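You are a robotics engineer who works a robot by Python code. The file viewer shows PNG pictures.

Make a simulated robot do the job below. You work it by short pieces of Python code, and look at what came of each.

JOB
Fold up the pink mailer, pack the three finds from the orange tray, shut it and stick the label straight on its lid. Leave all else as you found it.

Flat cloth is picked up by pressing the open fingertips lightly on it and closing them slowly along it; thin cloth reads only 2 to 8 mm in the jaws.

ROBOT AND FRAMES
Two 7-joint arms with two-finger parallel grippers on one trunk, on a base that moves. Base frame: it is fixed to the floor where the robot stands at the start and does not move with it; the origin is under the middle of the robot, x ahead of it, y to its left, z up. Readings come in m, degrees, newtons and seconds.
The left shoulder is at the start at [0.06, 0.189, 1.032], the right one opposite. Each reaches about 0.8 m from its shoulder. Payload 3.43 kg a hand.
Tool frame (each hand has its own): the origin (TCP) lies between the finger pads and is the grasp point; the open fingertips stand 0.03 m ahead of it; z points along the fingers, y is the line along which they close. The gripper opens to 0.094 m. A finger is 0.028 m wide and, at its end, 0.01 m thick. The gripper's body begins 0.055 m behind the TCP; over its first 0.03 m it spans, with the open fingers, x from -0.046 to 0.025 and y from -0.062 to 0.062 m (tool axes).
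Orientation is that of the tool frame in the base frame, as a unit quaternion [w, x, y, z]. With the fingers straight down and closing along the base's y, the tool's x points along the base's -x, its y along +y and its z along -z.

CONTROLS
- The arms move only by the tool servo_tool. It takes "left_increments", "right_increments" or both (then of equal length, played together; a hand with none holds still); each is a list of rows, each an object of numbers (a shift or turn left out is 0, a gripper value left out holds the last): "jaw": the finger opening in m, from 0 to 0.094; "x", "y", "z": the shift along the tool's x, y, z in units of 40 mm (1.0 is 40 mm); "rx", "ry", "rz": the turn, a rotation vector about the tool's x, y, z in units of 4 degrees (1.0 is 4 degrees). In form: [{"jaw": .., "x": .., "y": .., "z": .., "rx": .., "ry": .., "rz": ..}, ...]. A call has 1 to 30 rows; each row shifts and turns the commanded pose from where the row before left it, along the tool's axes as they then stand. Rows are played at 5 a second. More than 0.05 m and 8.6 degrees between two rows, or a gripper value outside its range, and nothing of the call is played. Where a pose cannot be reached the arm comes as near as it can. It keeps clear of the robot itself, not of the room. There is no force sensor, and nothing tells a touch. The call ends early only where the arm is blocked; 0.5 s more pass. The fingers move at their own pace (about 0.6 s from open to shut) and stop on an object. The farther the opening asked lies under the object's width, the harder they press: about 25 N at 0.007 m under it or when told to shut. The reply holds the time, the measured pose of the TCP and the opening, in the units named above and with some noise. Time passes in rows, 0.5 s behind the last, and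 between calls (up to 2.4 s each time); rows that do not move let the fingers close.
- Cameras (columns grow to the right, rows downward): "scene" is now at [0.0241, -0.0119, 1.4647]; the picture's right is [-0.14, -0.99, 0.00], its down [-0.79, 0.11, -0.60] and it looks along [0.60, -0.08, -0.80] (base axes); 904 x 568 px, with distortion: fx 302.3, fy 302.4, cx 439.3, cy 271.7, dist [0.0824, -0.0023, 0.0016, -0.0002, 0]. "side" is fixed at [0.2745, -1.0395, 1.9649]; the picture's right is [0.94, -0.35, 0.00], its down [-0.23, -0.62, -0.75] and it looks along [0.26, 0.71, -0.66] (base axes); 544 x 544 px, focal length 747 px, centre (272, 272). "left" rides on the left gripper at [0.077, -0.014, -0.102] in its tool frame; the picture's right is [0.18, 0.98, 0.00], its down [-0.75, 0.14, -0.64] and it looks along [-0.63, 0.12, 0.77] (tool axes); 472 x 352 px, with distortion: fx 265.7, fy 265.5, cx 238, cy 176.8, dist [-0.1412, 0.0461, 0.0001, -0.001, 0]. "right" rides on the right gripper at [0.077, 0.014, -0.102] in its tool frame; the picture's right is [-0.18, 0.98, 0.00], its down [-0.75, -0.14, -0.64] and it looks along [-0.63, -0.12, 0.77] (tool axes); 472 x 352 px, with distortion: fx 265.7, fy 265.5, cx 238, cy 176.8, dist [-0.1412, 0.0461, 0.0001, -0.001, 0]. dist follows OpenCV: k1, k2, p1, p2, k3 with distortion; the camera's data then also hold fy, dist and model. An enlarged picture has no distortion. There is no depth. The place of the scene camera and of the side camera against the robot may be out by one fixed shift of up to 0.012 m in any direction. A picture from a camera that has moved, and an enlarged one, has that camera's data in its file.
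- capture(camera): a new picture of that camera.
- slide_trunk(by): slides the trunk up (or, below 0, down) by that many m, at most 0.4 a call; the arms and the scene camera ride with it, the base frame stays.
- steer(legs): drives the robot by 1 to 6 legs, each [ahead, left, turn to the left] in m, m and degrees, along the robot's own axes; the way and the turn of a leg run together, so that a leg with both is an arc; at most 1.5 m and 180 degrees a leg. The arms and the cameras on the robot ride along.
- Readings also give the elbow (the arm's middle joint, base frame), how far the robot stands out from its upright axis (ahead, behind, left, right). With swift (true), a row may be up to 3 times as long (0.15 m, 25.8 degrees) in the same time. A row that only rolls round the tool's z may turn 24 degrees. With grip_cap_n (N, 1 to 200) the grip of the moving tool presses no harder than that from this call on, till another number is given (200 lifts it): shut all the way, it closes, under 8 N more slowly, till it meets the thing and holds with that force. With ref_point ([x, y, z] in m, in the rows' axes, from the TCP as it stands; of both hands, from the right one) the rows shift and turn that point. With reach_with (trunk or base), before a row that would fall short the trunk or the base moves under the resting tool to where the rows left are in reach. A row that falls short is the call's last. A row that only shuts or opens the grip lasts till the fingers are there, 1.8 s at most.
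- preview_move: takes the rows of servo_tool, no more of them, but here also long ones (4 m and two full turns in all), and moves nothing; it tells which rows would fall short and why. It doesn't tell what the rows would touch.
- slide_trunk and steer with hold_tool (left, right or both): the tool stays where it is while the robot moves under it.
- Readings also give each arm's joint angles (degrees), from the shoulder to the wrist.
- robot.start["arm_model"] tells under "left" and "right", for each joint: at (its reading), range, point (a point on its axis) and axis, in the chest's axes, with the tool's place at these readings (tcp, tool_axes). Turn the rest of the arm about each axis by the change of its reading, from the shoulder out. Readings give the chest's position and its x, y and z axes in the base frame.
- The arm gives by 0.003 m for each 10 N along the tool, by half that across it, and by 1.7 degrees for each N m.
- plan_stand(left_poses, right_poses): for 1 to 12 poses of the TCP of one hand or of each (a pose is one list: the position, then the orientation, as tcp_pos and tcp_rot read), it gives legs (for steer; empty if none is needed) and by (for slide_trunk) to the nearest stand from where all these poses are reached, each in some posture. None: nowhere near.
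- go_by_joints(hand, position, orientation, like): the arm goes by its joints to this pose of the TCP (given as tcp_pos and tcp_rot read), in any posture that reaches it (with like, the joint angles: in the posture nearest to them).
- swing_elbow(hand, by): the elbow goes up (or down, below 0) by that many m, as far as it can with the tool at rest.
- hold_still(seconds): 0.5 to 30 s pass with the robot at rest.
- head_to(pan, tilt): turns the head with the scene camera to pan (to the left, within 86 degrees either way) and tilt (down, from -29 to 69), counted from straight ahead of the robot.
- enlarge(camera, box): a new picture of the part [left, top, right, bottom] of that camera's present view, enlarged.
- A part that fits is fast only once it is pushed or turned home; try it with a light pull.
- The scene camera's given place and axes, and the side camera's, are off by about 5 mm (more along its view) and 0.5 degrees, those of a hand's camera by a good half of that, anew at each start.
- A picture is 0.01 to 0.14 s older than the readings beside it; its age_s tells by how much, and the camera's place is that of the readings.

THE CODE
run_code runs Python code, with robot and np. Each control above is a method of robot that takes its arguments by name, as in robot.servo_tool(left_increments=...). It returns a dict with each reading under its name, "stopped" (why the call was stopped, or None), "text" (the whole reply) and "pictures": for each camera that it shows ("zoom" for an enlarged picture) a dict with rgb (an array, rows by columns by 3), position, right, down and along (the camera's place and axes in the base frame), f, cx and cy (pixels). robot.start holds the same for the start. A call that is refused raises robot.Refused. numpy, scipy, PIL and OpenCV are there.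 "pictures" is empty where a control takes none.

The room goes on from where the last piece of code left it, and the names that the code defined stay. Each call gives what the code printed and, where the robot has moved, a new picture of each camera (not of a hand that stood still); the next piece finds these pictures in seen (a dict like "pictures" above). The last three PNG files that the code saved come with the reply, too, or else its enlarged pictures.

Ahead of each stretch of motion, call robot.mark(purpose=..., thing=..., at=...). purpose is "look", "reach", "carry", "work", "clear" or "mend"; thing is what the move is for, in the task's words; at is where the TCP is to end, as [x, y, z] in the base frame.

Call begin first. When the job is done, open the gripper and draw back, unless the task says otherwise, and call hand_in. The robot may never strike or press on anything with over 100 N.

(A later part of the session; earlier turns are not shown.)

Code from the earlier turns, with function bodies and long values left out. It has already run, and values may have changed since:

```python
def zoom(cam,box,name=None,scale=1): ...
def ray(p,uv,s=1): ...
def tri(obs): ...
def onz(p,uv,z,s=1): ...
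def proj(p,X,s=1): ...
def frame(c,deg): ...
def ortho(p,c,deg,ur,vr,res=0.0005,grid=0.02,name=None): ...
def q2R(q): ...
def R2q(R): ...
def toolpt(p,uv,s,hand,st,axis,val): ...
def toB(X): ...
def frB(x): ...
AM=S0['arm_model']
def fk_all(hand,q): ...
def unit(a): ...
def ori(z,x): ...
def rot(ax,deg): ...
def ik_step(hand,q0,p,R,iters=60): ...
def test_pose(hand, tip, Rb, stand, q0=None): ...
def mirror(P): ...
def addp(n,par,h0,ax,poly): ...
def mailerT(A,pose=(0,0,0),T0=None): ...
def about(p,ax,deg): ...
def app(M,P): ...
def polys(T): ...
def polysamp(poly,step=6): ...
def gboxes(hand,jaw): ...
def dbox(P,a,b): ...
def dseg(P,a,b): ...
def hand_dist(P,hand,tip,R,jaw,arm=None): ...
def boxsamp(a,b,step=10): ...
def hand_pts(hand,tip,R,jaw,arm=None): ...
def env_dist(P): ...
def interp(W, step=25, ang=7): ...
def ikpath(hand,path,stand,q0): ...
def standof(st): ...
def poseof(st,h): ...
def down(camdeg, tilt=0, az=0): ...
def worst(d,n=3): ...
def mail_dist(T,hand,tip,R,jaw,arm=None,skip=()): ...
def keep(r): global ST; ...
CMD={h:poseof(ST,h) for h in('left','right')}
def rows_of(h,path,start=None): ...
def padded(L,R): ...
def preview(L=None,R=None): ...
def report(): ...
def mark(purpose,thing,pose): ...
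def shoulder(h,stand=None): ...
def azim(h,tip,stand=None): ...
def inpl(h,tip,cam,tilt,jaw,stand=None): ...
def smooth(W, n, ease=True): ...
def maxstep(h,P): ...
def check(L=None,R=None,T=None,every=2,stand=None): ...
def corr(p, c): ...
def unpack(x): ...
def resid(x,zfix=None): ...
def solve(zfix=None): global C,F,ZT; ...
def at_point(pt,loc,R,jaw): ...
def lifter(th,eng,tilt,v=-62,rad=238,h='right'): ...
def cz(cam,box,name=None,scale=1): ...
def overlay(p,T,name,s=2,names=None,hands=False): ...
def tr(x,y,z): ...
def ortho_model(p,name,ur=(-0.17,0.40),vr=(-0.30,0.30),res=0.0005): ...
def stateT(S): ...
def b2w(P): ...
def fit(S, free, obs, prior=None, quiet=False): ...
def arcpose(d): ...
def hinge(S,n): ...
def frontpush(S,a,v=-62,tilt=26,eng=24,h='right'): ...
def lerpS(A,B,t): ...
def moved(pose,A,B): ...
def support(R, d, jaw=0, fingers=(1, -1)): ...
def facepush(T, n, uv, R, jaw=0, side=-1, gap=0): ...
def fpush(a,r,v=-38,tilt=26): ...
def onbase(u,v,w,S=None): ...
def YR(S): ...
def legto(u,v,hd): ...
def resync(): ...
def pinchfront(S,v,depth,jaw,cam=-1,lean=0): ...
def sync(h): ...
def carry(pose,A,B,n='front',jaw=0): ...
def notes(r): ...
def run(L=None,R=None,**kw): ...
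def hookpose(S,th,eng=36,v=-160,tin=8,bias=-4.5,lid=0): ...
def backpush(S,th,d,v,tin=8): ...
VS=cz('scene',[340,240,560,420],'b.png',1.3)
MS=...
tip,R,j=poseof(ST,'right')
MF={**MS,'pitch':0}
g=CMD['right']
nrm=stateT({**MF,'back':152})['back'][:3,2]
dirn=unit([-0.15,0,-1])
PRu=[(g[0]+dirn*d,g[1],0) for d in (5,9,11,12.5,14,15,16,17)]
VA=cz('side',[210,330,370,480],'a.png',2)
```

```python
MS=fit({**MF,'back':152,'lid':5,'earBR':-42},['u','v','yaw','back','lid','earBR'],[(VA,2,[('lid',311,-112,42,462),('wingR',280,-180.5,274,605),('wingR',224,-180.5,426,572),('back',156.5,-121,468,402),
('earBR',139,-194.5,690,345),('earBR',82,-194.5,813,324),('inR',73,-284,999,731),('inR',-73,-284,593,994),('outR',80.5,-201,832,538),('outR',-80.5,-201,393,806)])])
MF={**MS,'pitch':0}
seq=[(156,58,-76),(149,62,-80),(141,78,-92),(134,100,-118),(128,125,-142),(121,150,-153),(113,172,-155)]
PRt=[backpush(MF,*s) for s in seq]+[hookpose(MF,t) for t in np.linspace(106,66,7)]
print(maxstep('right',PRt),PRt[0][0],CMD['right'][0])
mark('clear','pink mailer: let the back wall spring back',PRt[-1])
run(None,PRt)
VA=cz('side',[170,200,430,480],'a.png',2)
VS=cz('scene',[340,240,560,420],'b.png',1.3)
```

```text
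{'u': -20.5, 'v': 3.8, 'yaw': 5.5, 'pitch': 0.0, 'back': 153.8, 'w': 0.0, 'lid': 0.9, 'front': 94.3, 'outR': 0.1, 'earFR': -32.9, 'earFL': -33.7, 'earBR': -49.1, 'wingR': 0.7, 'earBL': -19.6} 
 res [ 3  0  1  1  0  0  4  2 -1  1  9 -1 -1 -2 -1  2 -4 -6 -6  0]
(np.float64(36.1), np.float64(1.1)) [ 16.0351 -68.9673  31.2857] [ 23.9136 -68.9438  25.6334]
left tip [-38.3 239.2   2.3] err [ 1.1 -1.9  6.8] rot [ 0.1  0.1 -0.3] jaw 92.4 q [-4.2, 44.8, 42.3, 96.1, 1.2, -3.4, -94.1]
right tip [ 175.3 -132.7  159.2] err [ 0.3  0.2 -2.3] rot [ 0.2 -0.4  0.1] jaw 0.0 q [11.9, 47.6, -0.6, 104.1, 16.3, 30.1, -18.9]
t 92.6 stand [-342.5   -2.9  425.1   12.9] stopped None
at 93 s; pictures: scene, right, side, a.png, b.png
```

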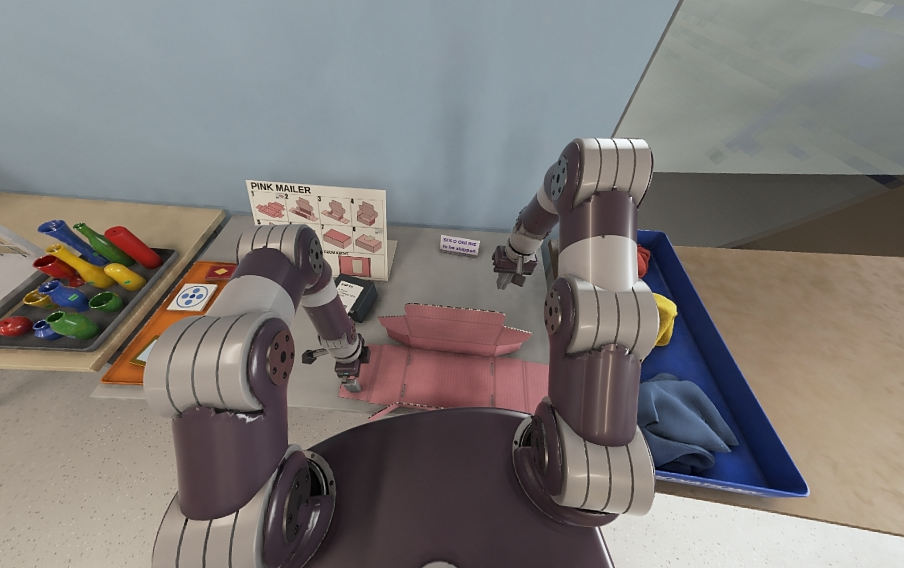

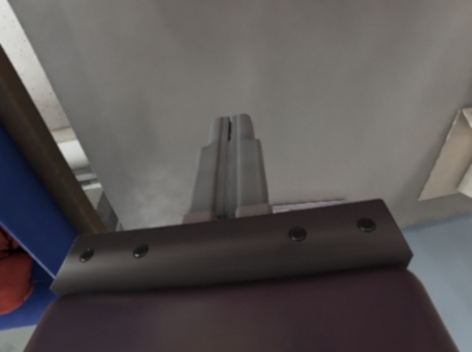

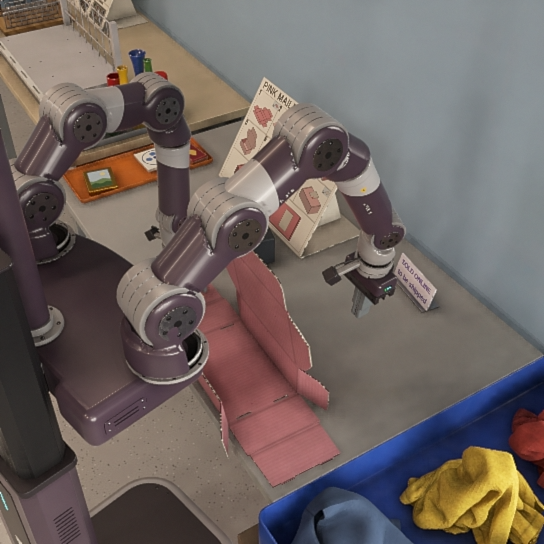

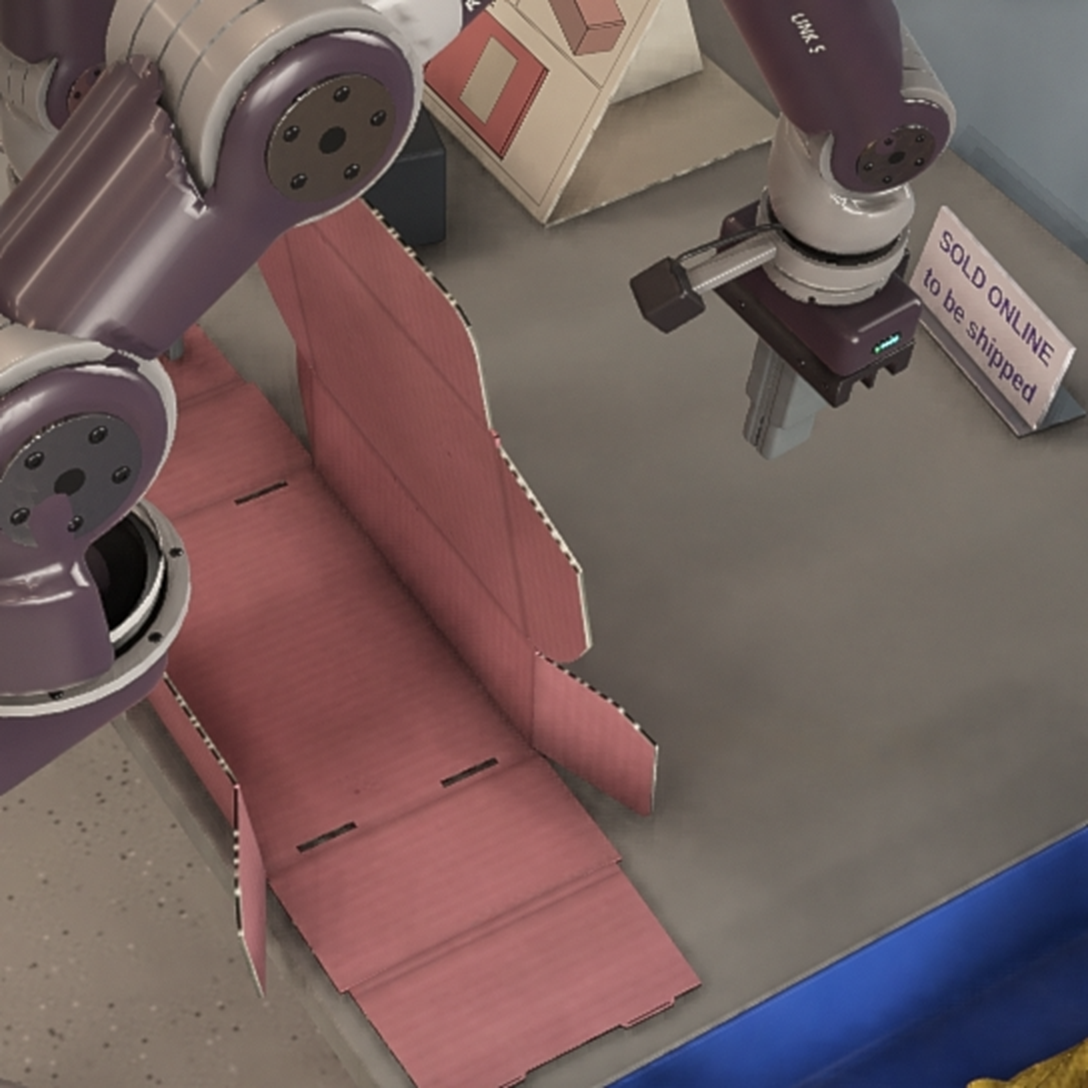

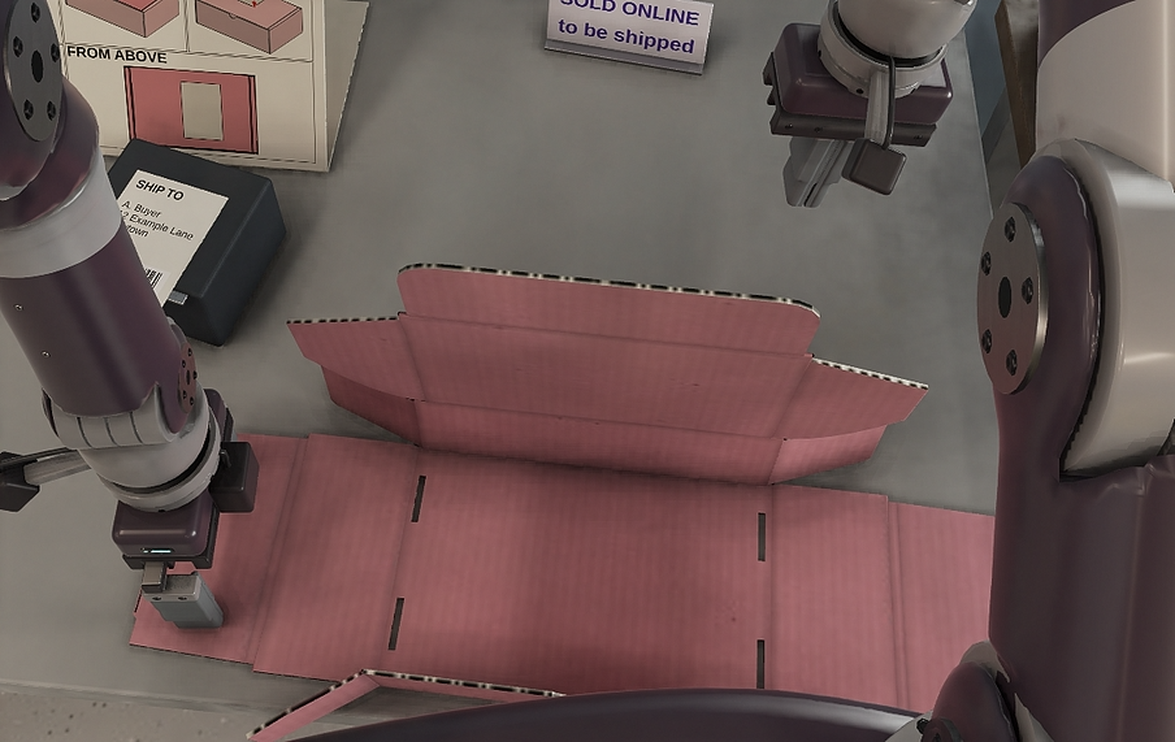

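```python
MS=fit({**MF,'back':84,'lid':3,'earBR':-20,'earBL':-20,'front':84,'yaw':-1,'u':-45},['u','v','yaw','back','lid','earBR','earBL','front','earFR','earFL','wingR','wingL'],[(VA,2,[('lid',311,-112,496,436),('wingR',280,-180.5,581,570),('wingR',224,-180.5,589,646),('back',156.5,-121,539,652),
('earBR',139,-194.5,657,746),('earBR',82,-194.5,652,814),('inR',73,-284,701,986),('outR',80.5,-201,622,860),('outR',-80.5,-201,342,991),('earFR',-82,-194.5,263,994),('earFR',-139,-194.5,241,933),('front',-157,-121,236,785),('base',42,-117,469,772),('base',-42,-117,327,837),('base',42,117,261,493)]),
(VS,1.3,[('earBL',82,194.5,332,403),('back',156.5,121,412,400),('wingL',280,180.5,288,322),('wingR',280,-180.5,928,387),('lid',311,112,398,314),('lid',311,-112,813,356),('inL',-73,284,131,645),('base',42,117,419,498),('base',-42,117,396,623),('base',42,-117,762,537),('front',-157,121,364,672),('earFL',-139,194.5,249,734)])])
VR=cz('right',[160,90,310,230],'a.png',2)
```

```text
{'u': -40.3, 'v': -9.3, 'yaw': -1.5, 'pitch': 0.0, 'back': 90.5, 'w': 0.0, 'lid': 6.9, 'front': 81.8, 'outR': 0.1, 'earFR': -29.0, 'earFL': -33.6, 'earBR': -22.9, 'wingR': -0.5, 'earBL': -20.9, 'wingL': -0.1} 
 res [ 2  3  1  4  3  3 -1  3  2  0  2  5  1 -1  0 -1 -2  2  0 10  1  7  4  2  3  3  1  3  3  2 -2 -1 -3  1 -3 -1 -6  1 -2  0 -6  0 -5 -3 -4  1 -4  1 -4
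  1 -7 -3 -6  1]
at 93 s; pictures: a.png
```

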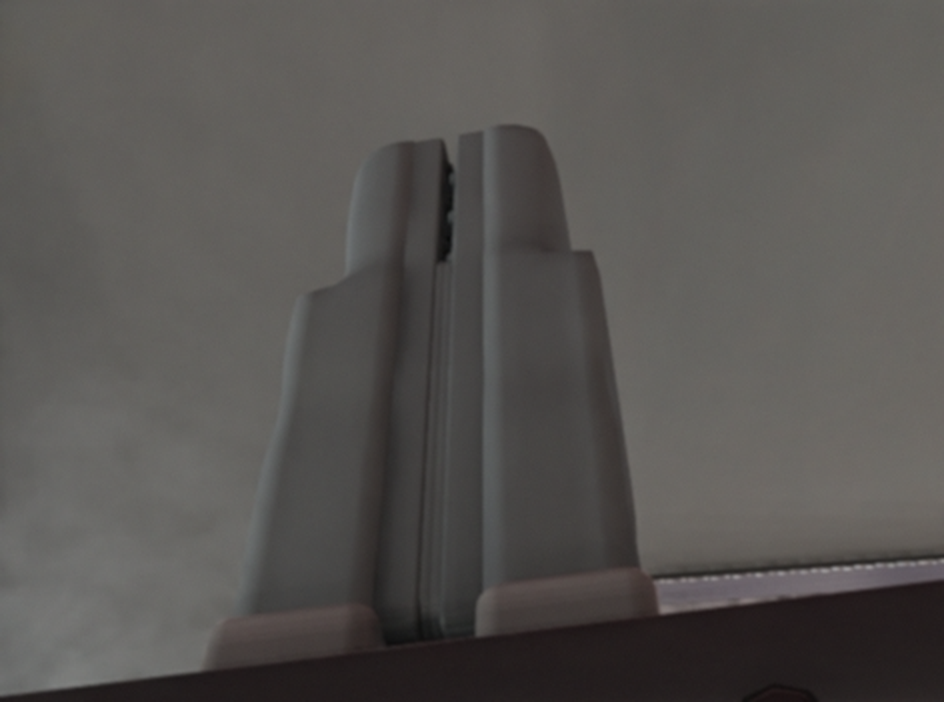

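```python
MS['back']=89.5;MS['outR']=0;MS['wingR']=0;MS['wingL']=0
def loc2(S,p): return app(mailerT({},(S['u'],S['v'],S['yaw']))['base'],[p])[0]
def dn(S,s,cam,tilt,az):
    # s=-1 right hand, +1 left hand (mirrored); az: direction of the tips, counted inwards from ahead; cam counted outwards from 'towards the robot'
    return YR(S)@down(180-s*cam,tilt,-s*az)
def earpose(S,s,which,phi,r=55,hh=34,gap=0):
    n='ear'+which+('L' if s>0 else 'R');T=stateT({**S,n:phi})
    if which=='B':
        tilt=np.interp(phi,[-40,45,90,140,185],[33,33,27,23,23]);az=np.interp(phi,[-40,30,90,140,185],[88,85,62,38,28]);cam=0
    else:
        tilt=np.interp(phi,[-40,90,175],[6,8,6]);az=np.interp(phi,[-40,90,175],[90,100,140]);cam=np.interp(phi,[-40,60,175],[35,20,0])
    return facepush(T,n,((79.5+hh)*(1 if which=='B' else -1),s*(121+r)),dn(S,s,cam,tilt,az),gap=gap)
def pinchF(S,v,ang,jaw,s=1,depth=48,up=0):
    p=pinchfront({**S,'front':ang},v,depth,jaw,cam=s);return (p[0]+[0,0,up],p[1],jaw)
def scan(stand,h,P,Ts,lab,other=None):
    oh='left' if h=='right' else 'right'
    if other is not None:
        (qo,e,armo),=ikpath(oh,[other],stand,AM[oh]['at']);print('  other',qo.round(0),round(e,1))
    for (q,e,arm),p,T,l in zip(ikpath(h,P,stand,AM[h]['at']),P,Ts,lab):
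        pts=hand_pts(h,*p,arm)
        print('  ',l,p[0].round(0),q.round(0).astype(int),round(e,1),worst(mail_dist(T,h,*p,arm),3),'|',worst(env_dist(pts),2),'|',worst(hand_dist(pts,oh,*other,armo),1) if other is not None else '')
stand=(-440,-5,424,-1.5)
HP=pinchF(MS,70,88,0)
ph=[-25,0,25,50,75,100,125,150,170,182]
scan(stand,'right',[earpose(MS,-1,'B',a,r=np.interp(a,[0,60],[60,55])) for a in ph],[stateT({**MS,'earBR':a}) for a in ph],ph,HP)
ph=[-35,0,45,90,130,172]
scan(stand,'right',[earpose({**MS,'front':88},-1,'F',a) for a in ph],[stateT({**MS,'front':88,'earBR':85,'earFR':a}) for a in ph],ph,HP)
```

```text
other [-24.  22.  70.  83. -14.   3. -52.] 0.1
   -25 [  76. -181.   35.] [ 13  68  22  62  48  46 -52] 0.2 earBR/F-:-4 wingR/body:19 outR/f-:39 | table:29 bin:75 | elb:239
   0 [  50. -193.   35.] [ 15  64  25  68  51  43 -59] 0.0 earBR/F+:0 wingR/body:5 outR/f-:28 | table:29 bin:63 | bbox:240
   25 [  25. -192.   35.] [ 16  59  28  74  56  40 -66] 0.0 earBR/f+:1 wingR/body:4 outR/f-:28 | table:29 bin:64 | bbox:227
   50 [   2. -179.   36.] [ 15  52  37  80  70  35 -82] 0.0 earBR/f+:-0 wingR/body:13 outR/f-:27 | table:29 bin:79 | bbox:202
   75 [ -14. -157.   36.] [ 10  42  50  81  89  28 -97] 0.0 earBR/f+:1 wingR/bbox:17 outR/f-:28 | table:29 bin:110 | bbox:166
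   100 [ -20. -132.   36.] [   3   32   63   77  105   23 -106] 0.0 earBR/f+:1 outR/f-:28 wingR/bbox:28 | table:29 bin:146 | bbox:130
   125 [ -16. -111.   36.] [  -5   24   76   70  117   17 -110] 0.0 earBR/f+:1 base/f-:28 wingR/bbox:30 | table:29 bin:178 | bbox:102
   150 [ -3. -91.  36.] [ -11   21   82   61  119   11 -107] 0.0 earBR/f+:1 wingR/bbox:20 lid/bbox:21 | table:29 rtable:203 | bbox:84
   170 [ 14. -80.  36.] [ -14   23   81   57  116    8 -101] 0.0 earBR/f+:1 lid/bbox:5 wingR/bbox:5 | table:29 rtable:216 | bbox:80
   182 [ 26. -77.  35.] [-15  25  80  55 112   6 -96] 0.0 lid/bbox:-4 wingR/bbox:-1 back/f+:0 | table:29 rtable:220 | bbox:78
  other [-24.  22.  70.  83. -14.   3. -52.] 0.1
   -35 [-169. -163.   34.] [ -3   2  93  80  56   7 -87] 0.0 earFR/F-:-6 outR/f-:42 front/f+:43 | table:37 bin:145 | bbox:134
   0 [-143. -183.   35.] [  2  12  81  82  55   8 -85] 0.0 earFR/F-:-2 outR/f-:33 spR/f-:39 | table:34 bin:125 | bbox:150
   45 [ -99. -180.   36.] [  1  27  61  87  52   9 -75] 0.0 earFR/F+:1 outR/f-:33 spR/f-:36 | table:35 bin:127 | bbox:147
   90 [ -70. -143.   37.] [ -5  38  45  91  51  10 -60] 0.0 earFR/F+:-0 earBR/f-:19 outR/f-:34 | table:36 bin:163 | bbox:119
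   130 [ -71. -106.   37.] [-12  47  29  99  47   9 -42] 0.0 earFR/f+:1 earBR/F-:23 flap/wrist:25 | table:35 rtable:203 | bbox:80
   172 [-100.  -76.   36.] [-20  48  27 104  51   7 -32] 0.0 earFR/f+:1 front/f+:9 base/f-:33 | table:34 rtable:234 | bbox:44
at 93 s; pictures: none, as the robot has not moved
```

```python
g=CMD['left']
PLv=smooth([g,(g[0]+[0,4,50],g[1],80),(g[0]+[0,0,135],g[1],50)],8)
mark('clear','pink mailer: lift off the side flap',PLv[-1])
run(PLv,None)
lg=legto(-440,-5,-1.5);print(lg)
mark('reach','pink mailer: front wall and ears',HP)
keep(robot.steer(legs=[lg]));resync();report()
VA=cz('side',[170,200,430,500],'a.png',2)
VS=cz('scene',[300,220,520,400],'b.png',1.3)
```

```text
left tip [-40.2 239.  134.9] err [-0.8 -2.1  4.4] rot [ 0.   0.  -0.3] jaw 49.9 q [-4.3, 29.9, 21.7, 121.9, -0.3, 6.2, -92.6]
right tip [ 175.  -132.7  159.2] err [-0.1  0.2 -2.3] rot [ 0.1 -0.5  0.1] jaw 0.0 q [11.9, 45.2, 5.0, 101.1, 16.5, 29.9, -19.0]
t 94.6 stand [-342.2   -1.4  427.6   12.9] stopped None
[-0.0979, 0.0061, -14.4]
left tip [-84.1 151.5 135. ] err [0. 0. 0.] rot [0. 0. 0.] jaw 49.9 q [-4.2, 30.1, 21.6, 121.7, -0.2, 6.5, -92.7]
right tip [  29.4 -263.   158.3] err [0. 0. 0.] rot [0. 0. 0.] jaw 0.0 q [11.9, 45.4, 5.0, 100.9, 16.5, 29.9, -19.1]
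t 96.0 stand [-438.3   -7.4  427.6   -1.6] stopped None
at 96 s; pictures: scene, right, left, side, a.png, b.png
```

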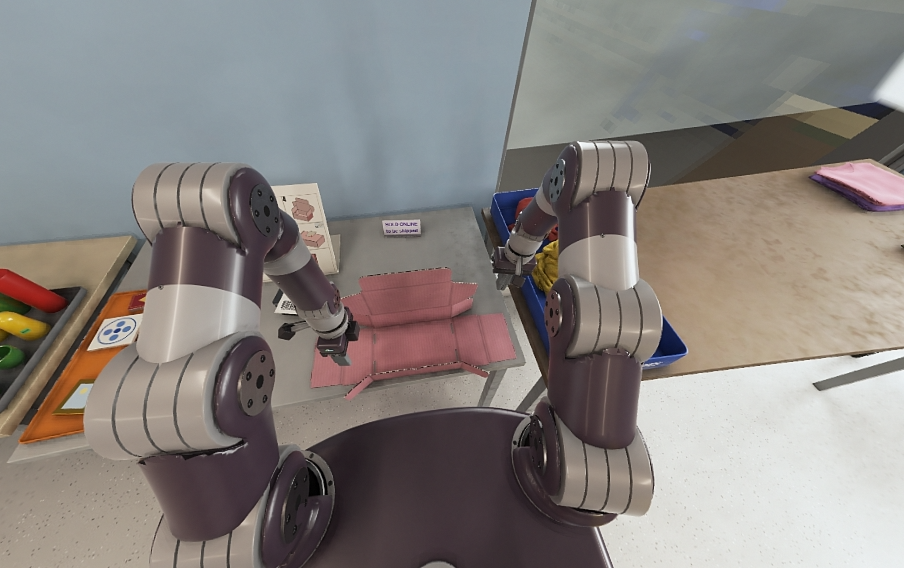

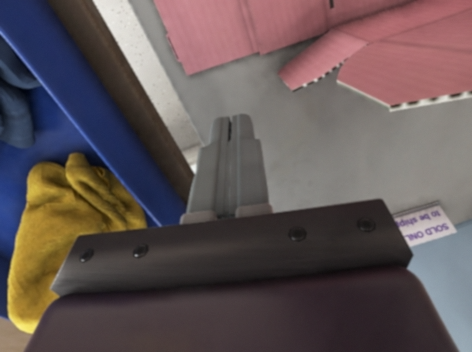

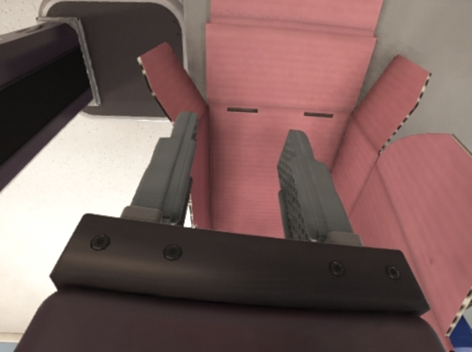

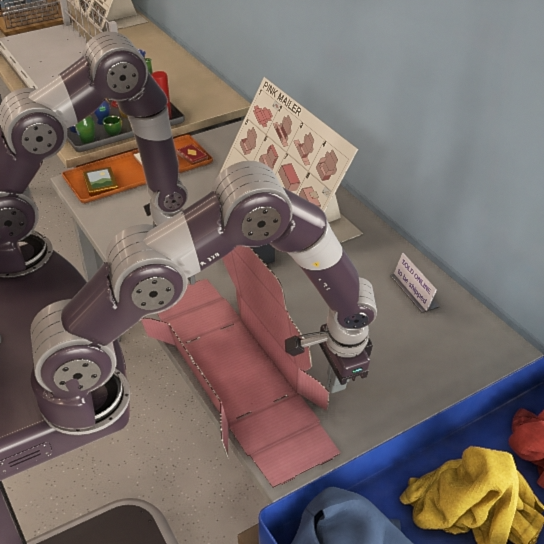

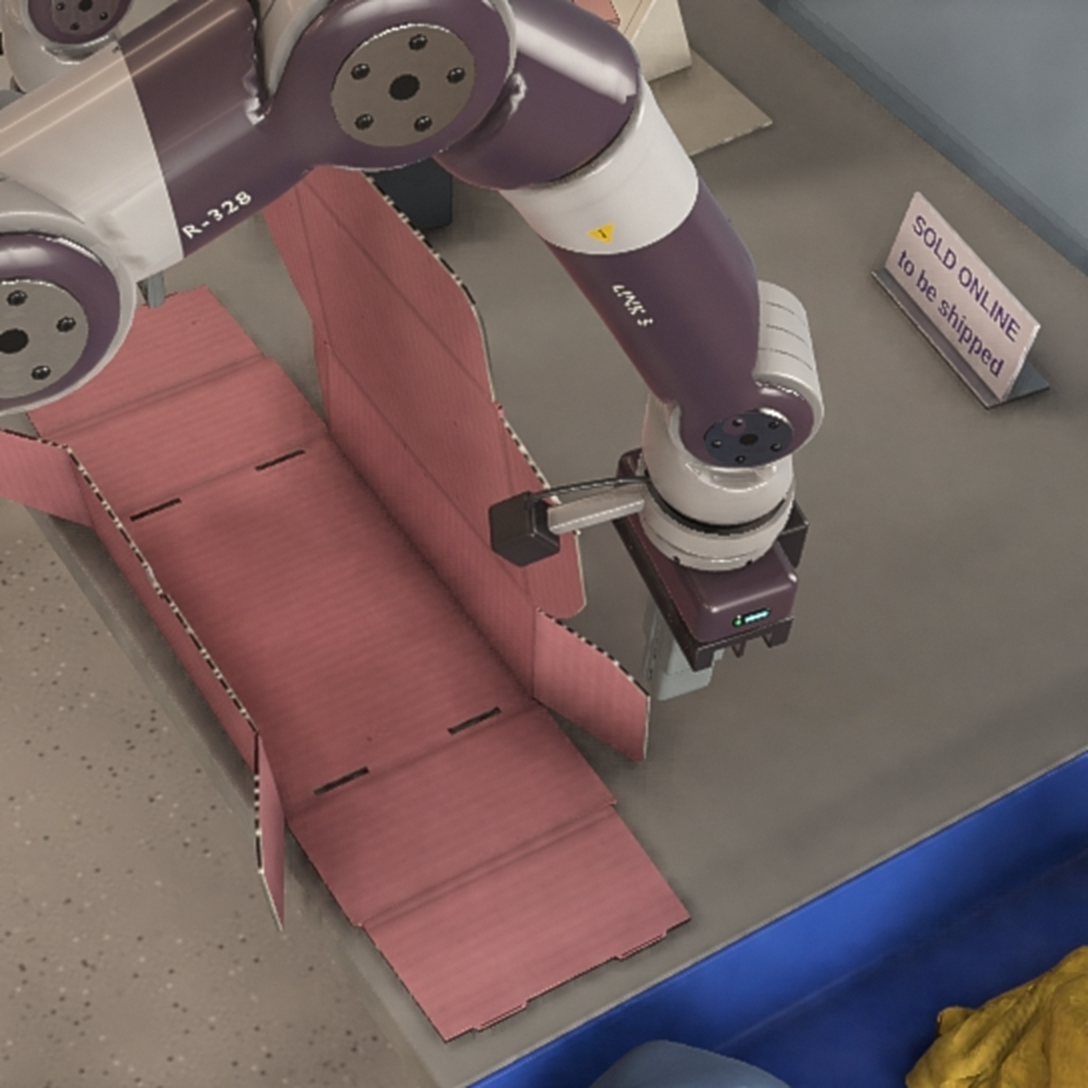

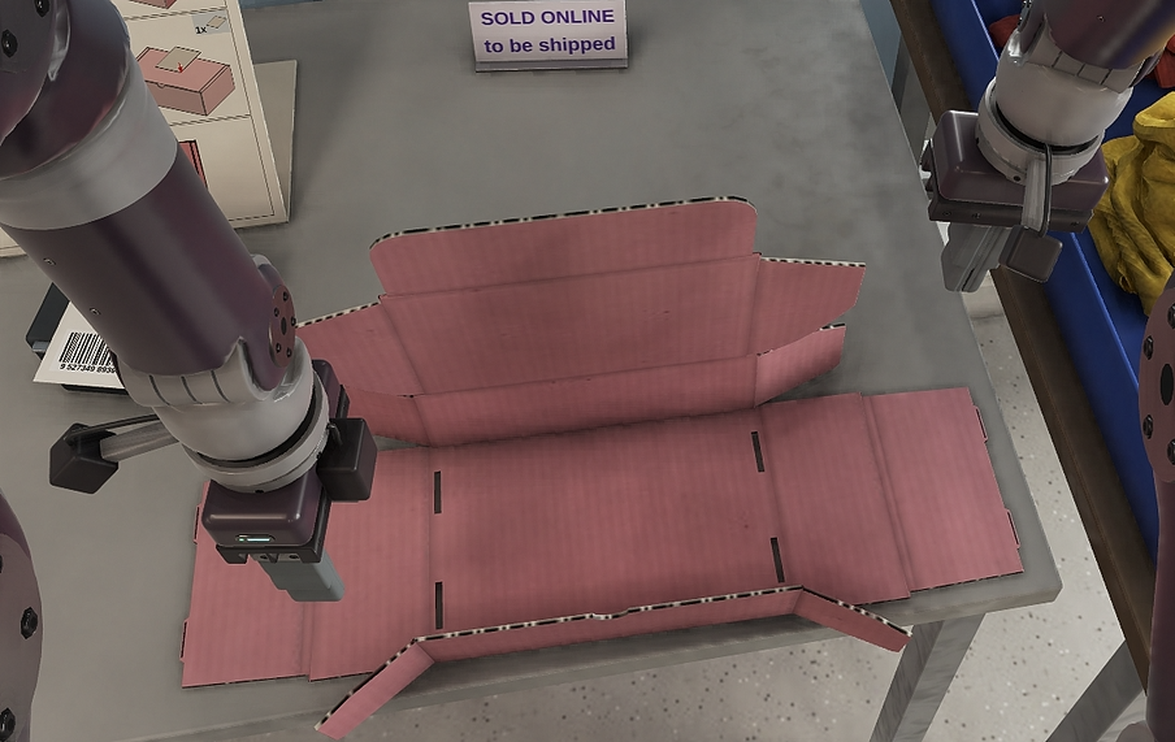

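```python
MS=fit(MS,['u','v','yaw','back','lid','earBR','front','earFR','earFL'],[(VA,2,[('lid',311,-112,499,406),('wingR',224,-180.5,583,603),('back',156.5,-121,539,609),
('earBR',139,-194.5,648,696),('earBR',82,-194.5,643,760),('inR',73,-284,690,917),('inR',-73,-284,446,1040),('outR',80.5,-201,616,803),('outR',-80.5,-201,357,925),('earFR',-82,-194.5,281,928),('earFR',-139,-194.5,261,871),('front',-157,-121,256,733),('front',-157,121,69,449),('base',42,-117,474,720),('base',-42,-117,342,781),('base',42,117,280,460),('base',-42,117,156,509),('inL',73,284,206,287)]),
(VS,1.3,[('back',156.5,121,412,396),('back',156.5,-121,762,353),('wingR',280,-180.5,866,265),('lid',311,112,380,298),('lid',311,-112,760,254),('inL',-73,284,183,686),('inR',-73,-284,1024,571),('base',42,117,437,492),('base',-42,117,439,605),('base',42,-117,758,451),('base',-42,-117,777,559),('front',-157,121,416,639),('front',-157,-121,803,587),('earFL',-139,194.5,317,726),('earFR',-139,-194.5,910,633)])])
G1=pinchF(MS,68,85,46);Gu=pinchF(MS,68,85,50,depth=-22)
PLw=smooth([CMD['left'],(Gu[0]+[4,14,14],Gu[1],50),Gu,G1],14)
E0=earpose(MS,-1,'B',-34,r=60)
PRw=smooth([CMD['right'],(np.array([80,-250,100.]),dn(MS,-1,0,24,88),0),(E0[0]+[8,-22,14],E0[1],0),E0],14)
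check(PLw,PRw,stateT(MS),2);preview(PLw,PRw);
```

```text
{'u': -40.1, 'v': -9.0, 'yaw': -1.4, 'pitch': 0.0, 'back': 90.4, 'w': 0.0, 'lid': 7.1, 'front': 81.8, 'outR': 0.0, 'earFR': -29.0, 'earFL': -33.5, 'earBR': -21.9, 'wingR': 0.0, 'earBL': -20.9, 'wingL': 0.0} 
 res [ 2  3  5  2  0  1  2  1  3  5  2  2  1  2  1 -2 -3  2  1  8  2  6  5  1  0 -3  3  3  1  3  2  2  1  3  1  0 -2  2 -5  4 -5  2 -2  0 -4  1 -3  1 -4
  1 -2  1 -2  1 -2  2 -2  2 -6  0 -3 -1 -4  2 -2  3]
left maxstep (np.float64(19.8), np.float64(1.9))
right maxstep (np.float64(20.3), np.float64(4.3))
 0 | L [ -5  30  23 122   0   6 -91] e0 table:135 flap/body:55 wingL/body:58 | R [ 12  47   5  99  18  31 -21] e0 bin:111 wingR/body:54 lid/body:98 | hh elb:307
 2 | L [ -9  28  26 122  -2   3 -84] e0 table:133 front/f-:55 earFL/f-:57 | R [ 14  52   4  94  23  34 -28] e0 bin:107 wingR/body:49 earBR/f+:98 | hh elb:299
 4 | L [-15  18  42 115 -15   3 -63] e0 table:126 front/f-:49 earFL/f-:51 | R [ 15  59   3  86  29  40 -36] e0 bin:81 wingR/body:50 earBR/f+:77 | hh elb:289
 6 | L [-23   5  64 101 -22   5 -45] e0 table:112 front/f-:39 earFL/f-:48 | R [ 16  68   1  78  36  46 -44] e0 bin:56 earBR/f+:50 wingR/body:55 | hh elb:285
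 8 | L [-26   7  73  92 -27   5 -37] e0 table:83 front/f-:22 earFL/f-:45 | R [ 15  74   0  74  42  47 -48] e0 table:59 earBR/f+:17 wingR/body:44 | hh elb:268
10 | L [-26  10  80  83 -31   4 -33] e0 table:55 front/f-:21 earFL/f-:44 | R [ 13  78   0  72  47  47 -51] e0 table:41 earBR/f-:15 wingR/cam:37 | hh elb:259
12 | L [-25  13  82  77 -35   4 -30] e0 table:36 front/F-:19 base/f+:38 | R [ 12  78   0  74  49  45 -52] e0 table:33 earBR/F-:9 wingR/cam:24 | hh bbox:245
13 | L [-25  14  83  76 -36   4 -29] e0 table:29 front/F-:19 base/f+:31 | R [ 11  78   1  75  50  45 -53] e0 table:30 earBR/F-:6 wingR/cam:21 | hh bbox:239
PREVIEW every row is in reach
at 96 s; pictures: scene, side
```

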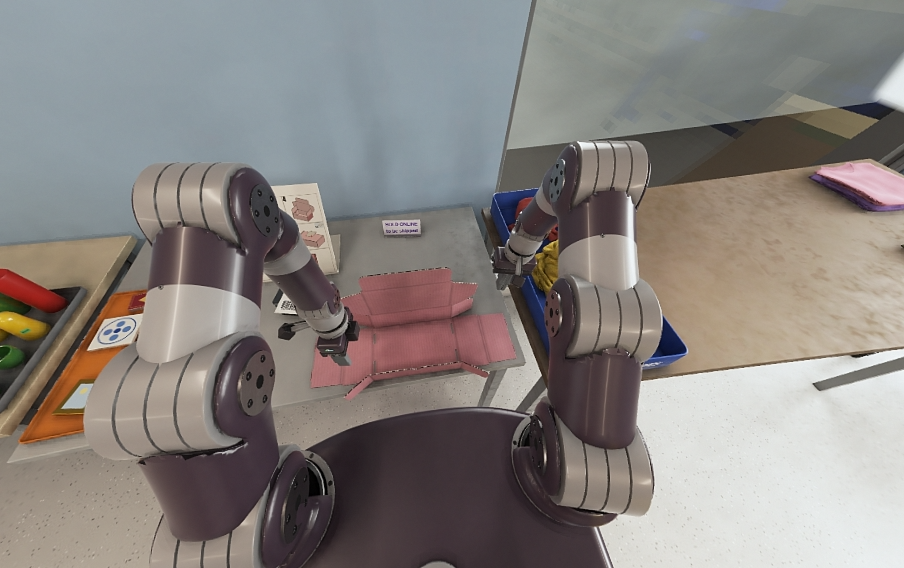

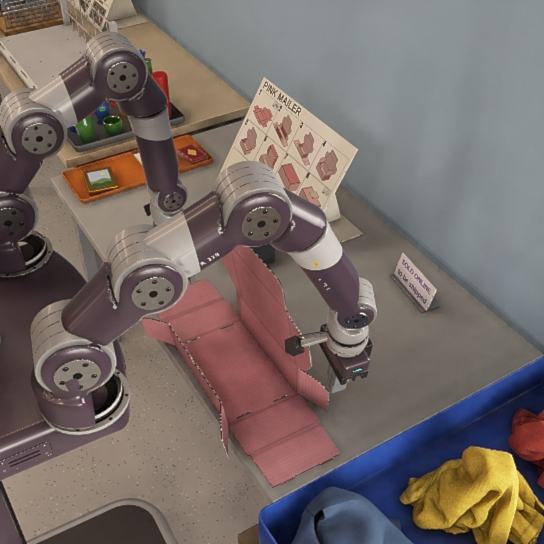

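```python
def earpose(S,s,which,phi,r=55,hh=34,gap=0):
    n='ear'+which+('L' if s>0 else 'R');T=stateT({**S,n:phi})
    if which=='B':
        tilt=np.interp(phi,[-40,45,90,140,185],[36,37,28,24,25]);az=np.interp(phi,[-40,30,90,140,185],[86,84,62,38,26]);cam=0
    else:
        tilt=np.interp(phi,[-40,90,175],[6,8,6]);az=np.interp(phi,[-40,90,175],[90,100,140]);cam=np.interp(phi,[-40,60,175],[35,20,0])
    return facepush(T,n,((79.5+hh)*(1 if which=='B' else -1),s*(121+r)),dn(S,s,cam,tilt,az),gap=gap)
E0=earpose(MS,-1,'B',-34,r=58)
PRw=smooth([CMD['right'],(np.array([80,-250,100.]),dn(MS,-1,0,24,88),0),(E0[0]+[8,-22,14],E0[1],0),E0],17)
HP=pinchF(MS,68,88,0,up=-1.5)
PLw+= [(G1[0],G1[1],0)]*2+[pinchF(MS,68,86.5,0,up=-0.7),HP]
mark('reach','pink mailer: hold the front wall, finger behind the right back ear',G1)
run(PLw,PRw)
VA=cz('side',[170,250,400,500]);overlay(VA,stateT({**MS,'front':88}),'a.png',2)
```

```text
left tip [-121.6   60.8   32.8] err [-2.7 -0.2  3.5] rot [ 0.  -0.4  0.1] jaw 7.3 q [-24.5, 22.3, 69.6, 83.4, -24.2, 2.8, -41.1]
right tip [  77.5 -171.4   36.8] err [-4.6 -0.1  1.1] rot [ 0.  -0.4  0.2] jaw 0.0 q [12.3, 79.5, -2.1, 77.4, 54.6, 45.7, -59.0]
t 100.1 stand [-442.9   -7.6  427.9   -1.5] stopped None
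at 100 s; pictures: scene, right, left, side, a.png
```

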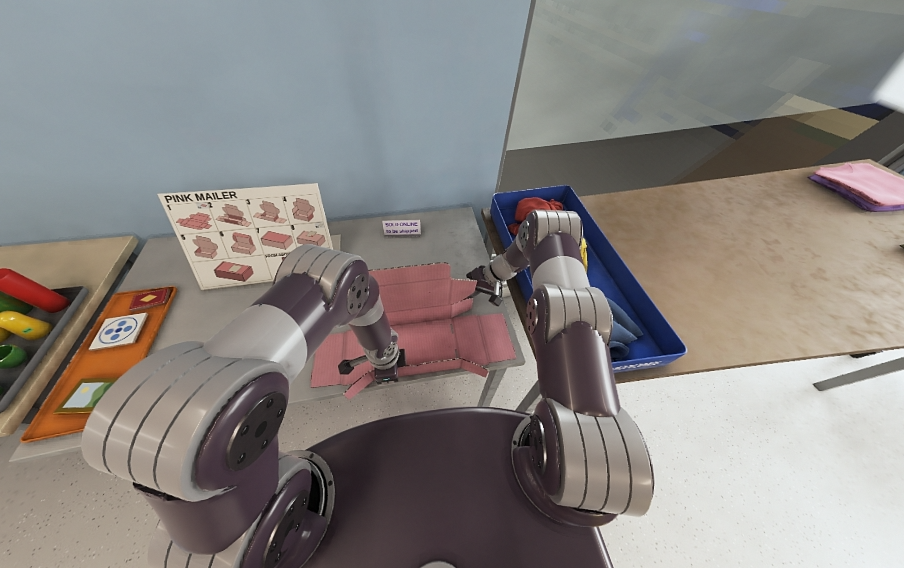

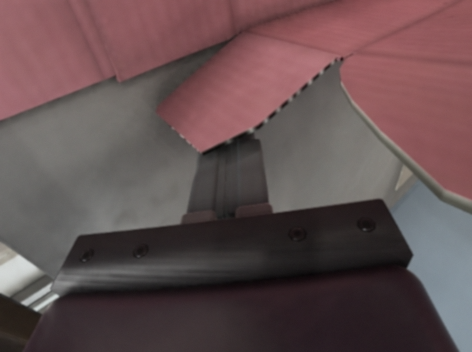

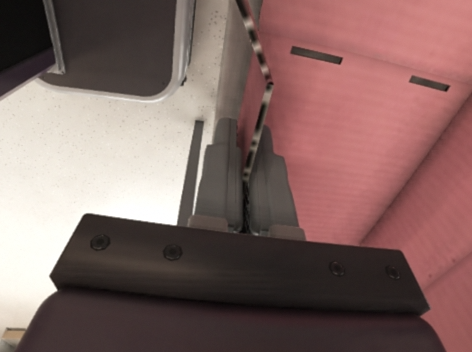

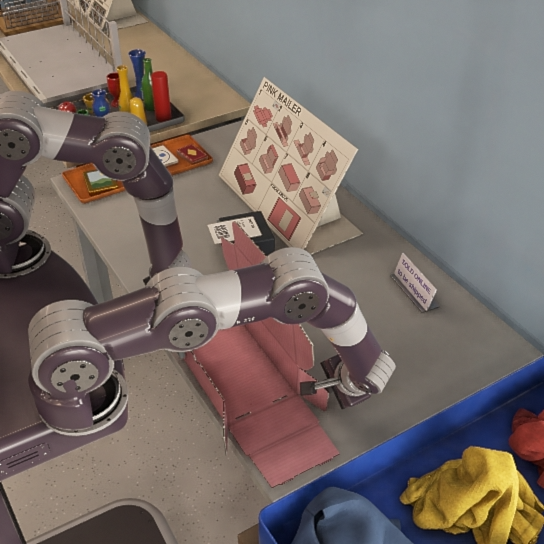

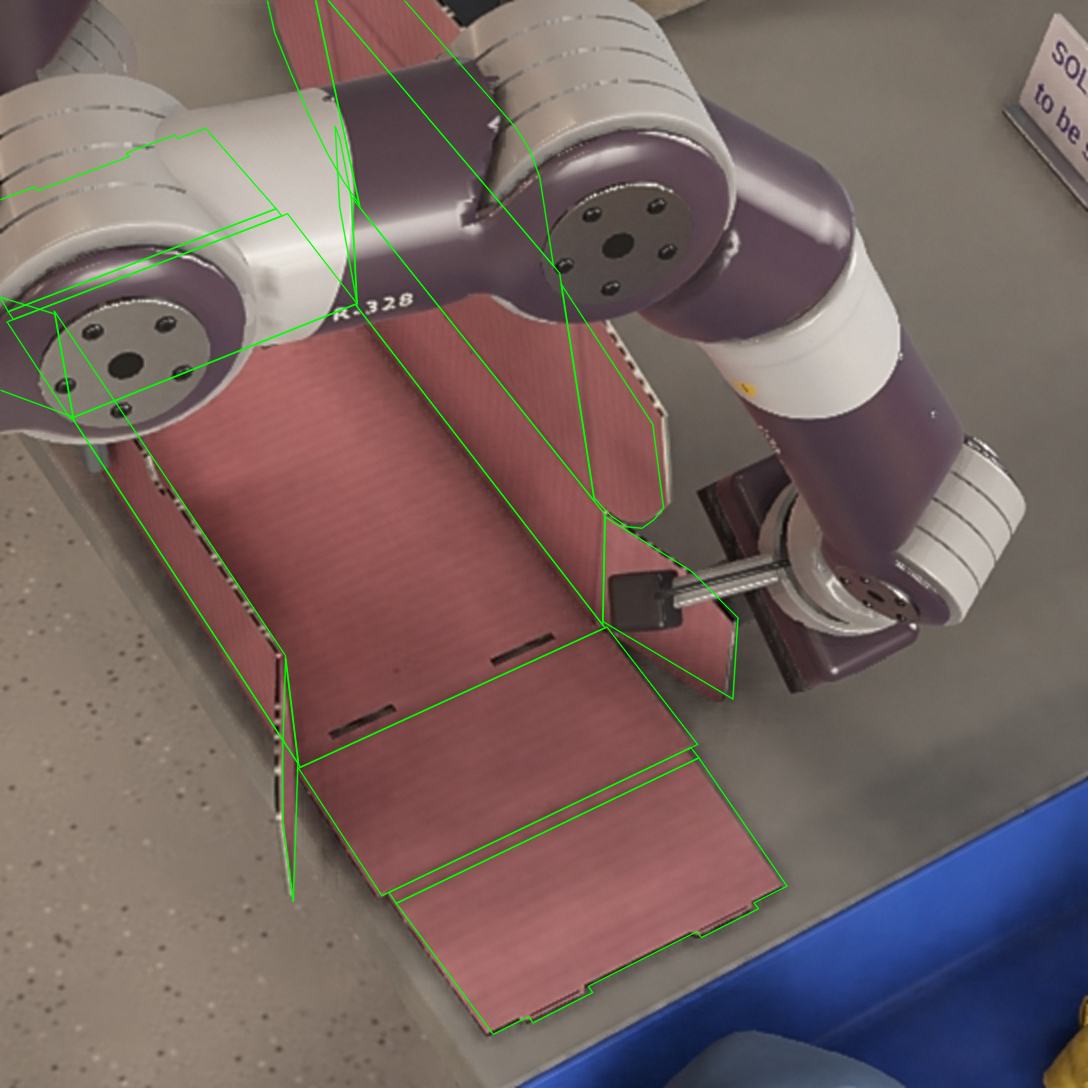

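```python
VL=cz('left',[170,80,330,240],'c.png',1.5)
sync('right')
MF={**MS,'front':87}
ph=np.r_[-20,-10,np.linspace(2,176,17),181]
PRx=[earpose(MF,-1,'B',a,r=np.interp(a,[0,60,180],[60,54,54])) for a in ph]
check(None,PRx,[stateT({**MF,'earBR':a}) for a in ph],2);r=preview(None,PRx)
```

```text
right maxstep (np.float64(13.8), np.float64(3.3))
 0 | L front/F-:-1 base/f+:28 | R [ 14  80  -2  78  54  46 -60] e0 table:29 earBR/F+:-3 wingR/body:15 | hh bbox:246
 2 | L front/F-:-1 base/f+:28 | R [ 16  77   1  83  57  44 -67] e0 table:29 earBR/F+:0 wingR/body:10 | hh bbox:242
 4 | L front/F-:-1 base/f+:28 | R [ 17  74   3  88  61  42 -73] e0 table:28 earBR/f+:1 wingR/body:10 | hh bbox:230
 6 | L front/F-:-1 base/f+:28 | R [ 17  69   8  95  75  38 -89] e0 table:28 earBR/f+:1 wingR/body:8 | hh bbox:210
 8 | L front/F-:-1 base/f+:28 | R [  13   62   16  101   95   32 -107] e0 table:27 earBR/f+:1 wingR/bbox:12 | hh bbox:178
10 | L front/F-:-1 base/f+:28 | R [   6   54   28  100  114   29 -120] e0 table:28 earBR/f+:1 wingR/bbox:23 | hh bbox:144
12 | L front/F-:-1 base/f+:28 | R [   0   43   46   91  128   26 -127] e0 table:28 earBR/f+:2 base/f-:26 | hh bbox:117
14 | L front/F-:-1 base/f+:28 | R [  -7   29   68   75  132   19 -124] e0 table:28 earBR/f+:1 base/f-:27 | hh bbox:94
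16 | L front/F-:-1 base/f+:28 | R [ -12   22   84   58  125   11 -112] e0 table:28 earBR/f+:1 wingR/bbox:18 | hh bbox:81
18 | L front/F-:-1 base/f+:28 | R [ -15   23   87   49  117    7 -101] e0 table:28 earBR/f-:1 wingR/bbox:1 | hh bbox:78
19 | L front/F-:-1 base/f+:28 | R [-15  23  87  47 114   6 -98] e0 table:28 lid/bbox:-2 wingR/bbox:-0 | hh bbox:78
PREVIEW every row is in reach
at 100 s; pictures: scene, side, c.png
```

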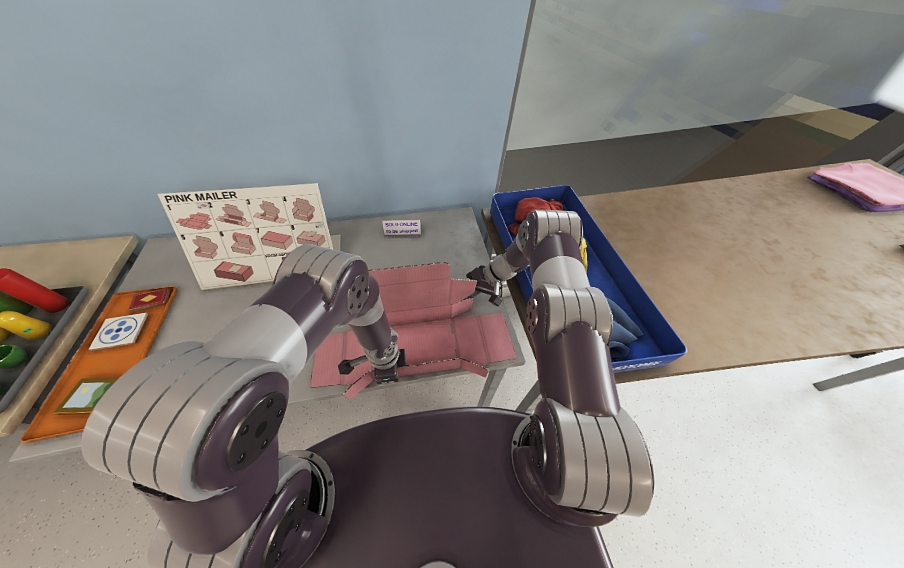

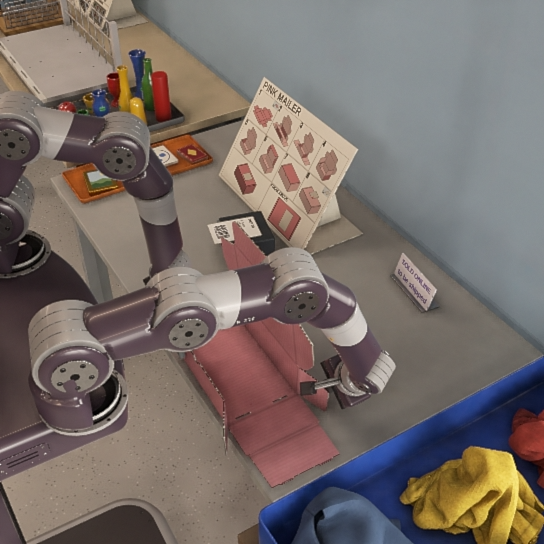

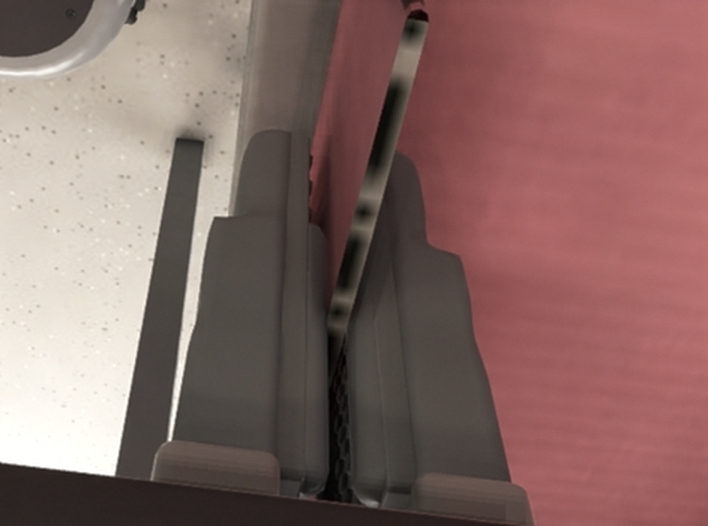

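```python
mark('work','pink mailer: fold the right back ear in',PRx[-1])
run(None,PRx)
VA=cz('side',[200,300,360,480],'a.png',2)
VR=cz('right',[0,0,472,260],'b.png',2)
ph2=np.linspace(170,62,9)
PRy=[earpose(MF,-1,'B',a,r=54) for a in ph2]
mark('clear','pink mailer: let the right back ear spring back',PRy[-1])
run(None,PRy)
VS=cz('scene',[330,240,530,400],'c.png',1.3)
```

```text
left tip [-119.1   59.3   33. ] err [-0.2 -1.7  3.7] rot [ 0.3 -0.5  0.5] jaw 7.3 q [-24.4, 21.8, 69.2, 84.0, -24.0, 3.0, -41.1]
right tip [ 26.  -76.5  36.9] err [1.5 0.9 1.7] rot [ 0.1  0.3 -0.3] jaw 0.0 q [-15.0, 46.5, 37.0, 91.6, 164.7, 20.1, -149.3]
t 104.5 stand [-443.    -7.2  424.5   -1.5] stopped None
left tip [-121.2   59.8   32.8] err [-2.3 -1.2  3.5] rot [ 0.2 -0.4  0. ] jaw 7.3 q [-24.4, 22.0, 68.9, 84.3, -24.1, 2.8, -41.4]
right tip [  -4.  -166.6   35.1] err [1.9 2.1 0.1] rot [-0.   0.2 -0.1] jaw 0.0 q [13.7, 61.3, 16.7, 98.4, 88.7, 33.4, -101.3]
t 107.6 stand [-441.6   -7.3  425.2   -1.5] stopped None
at 108 s; pictures: scene, right, side, a.png, b.png, c.png
```

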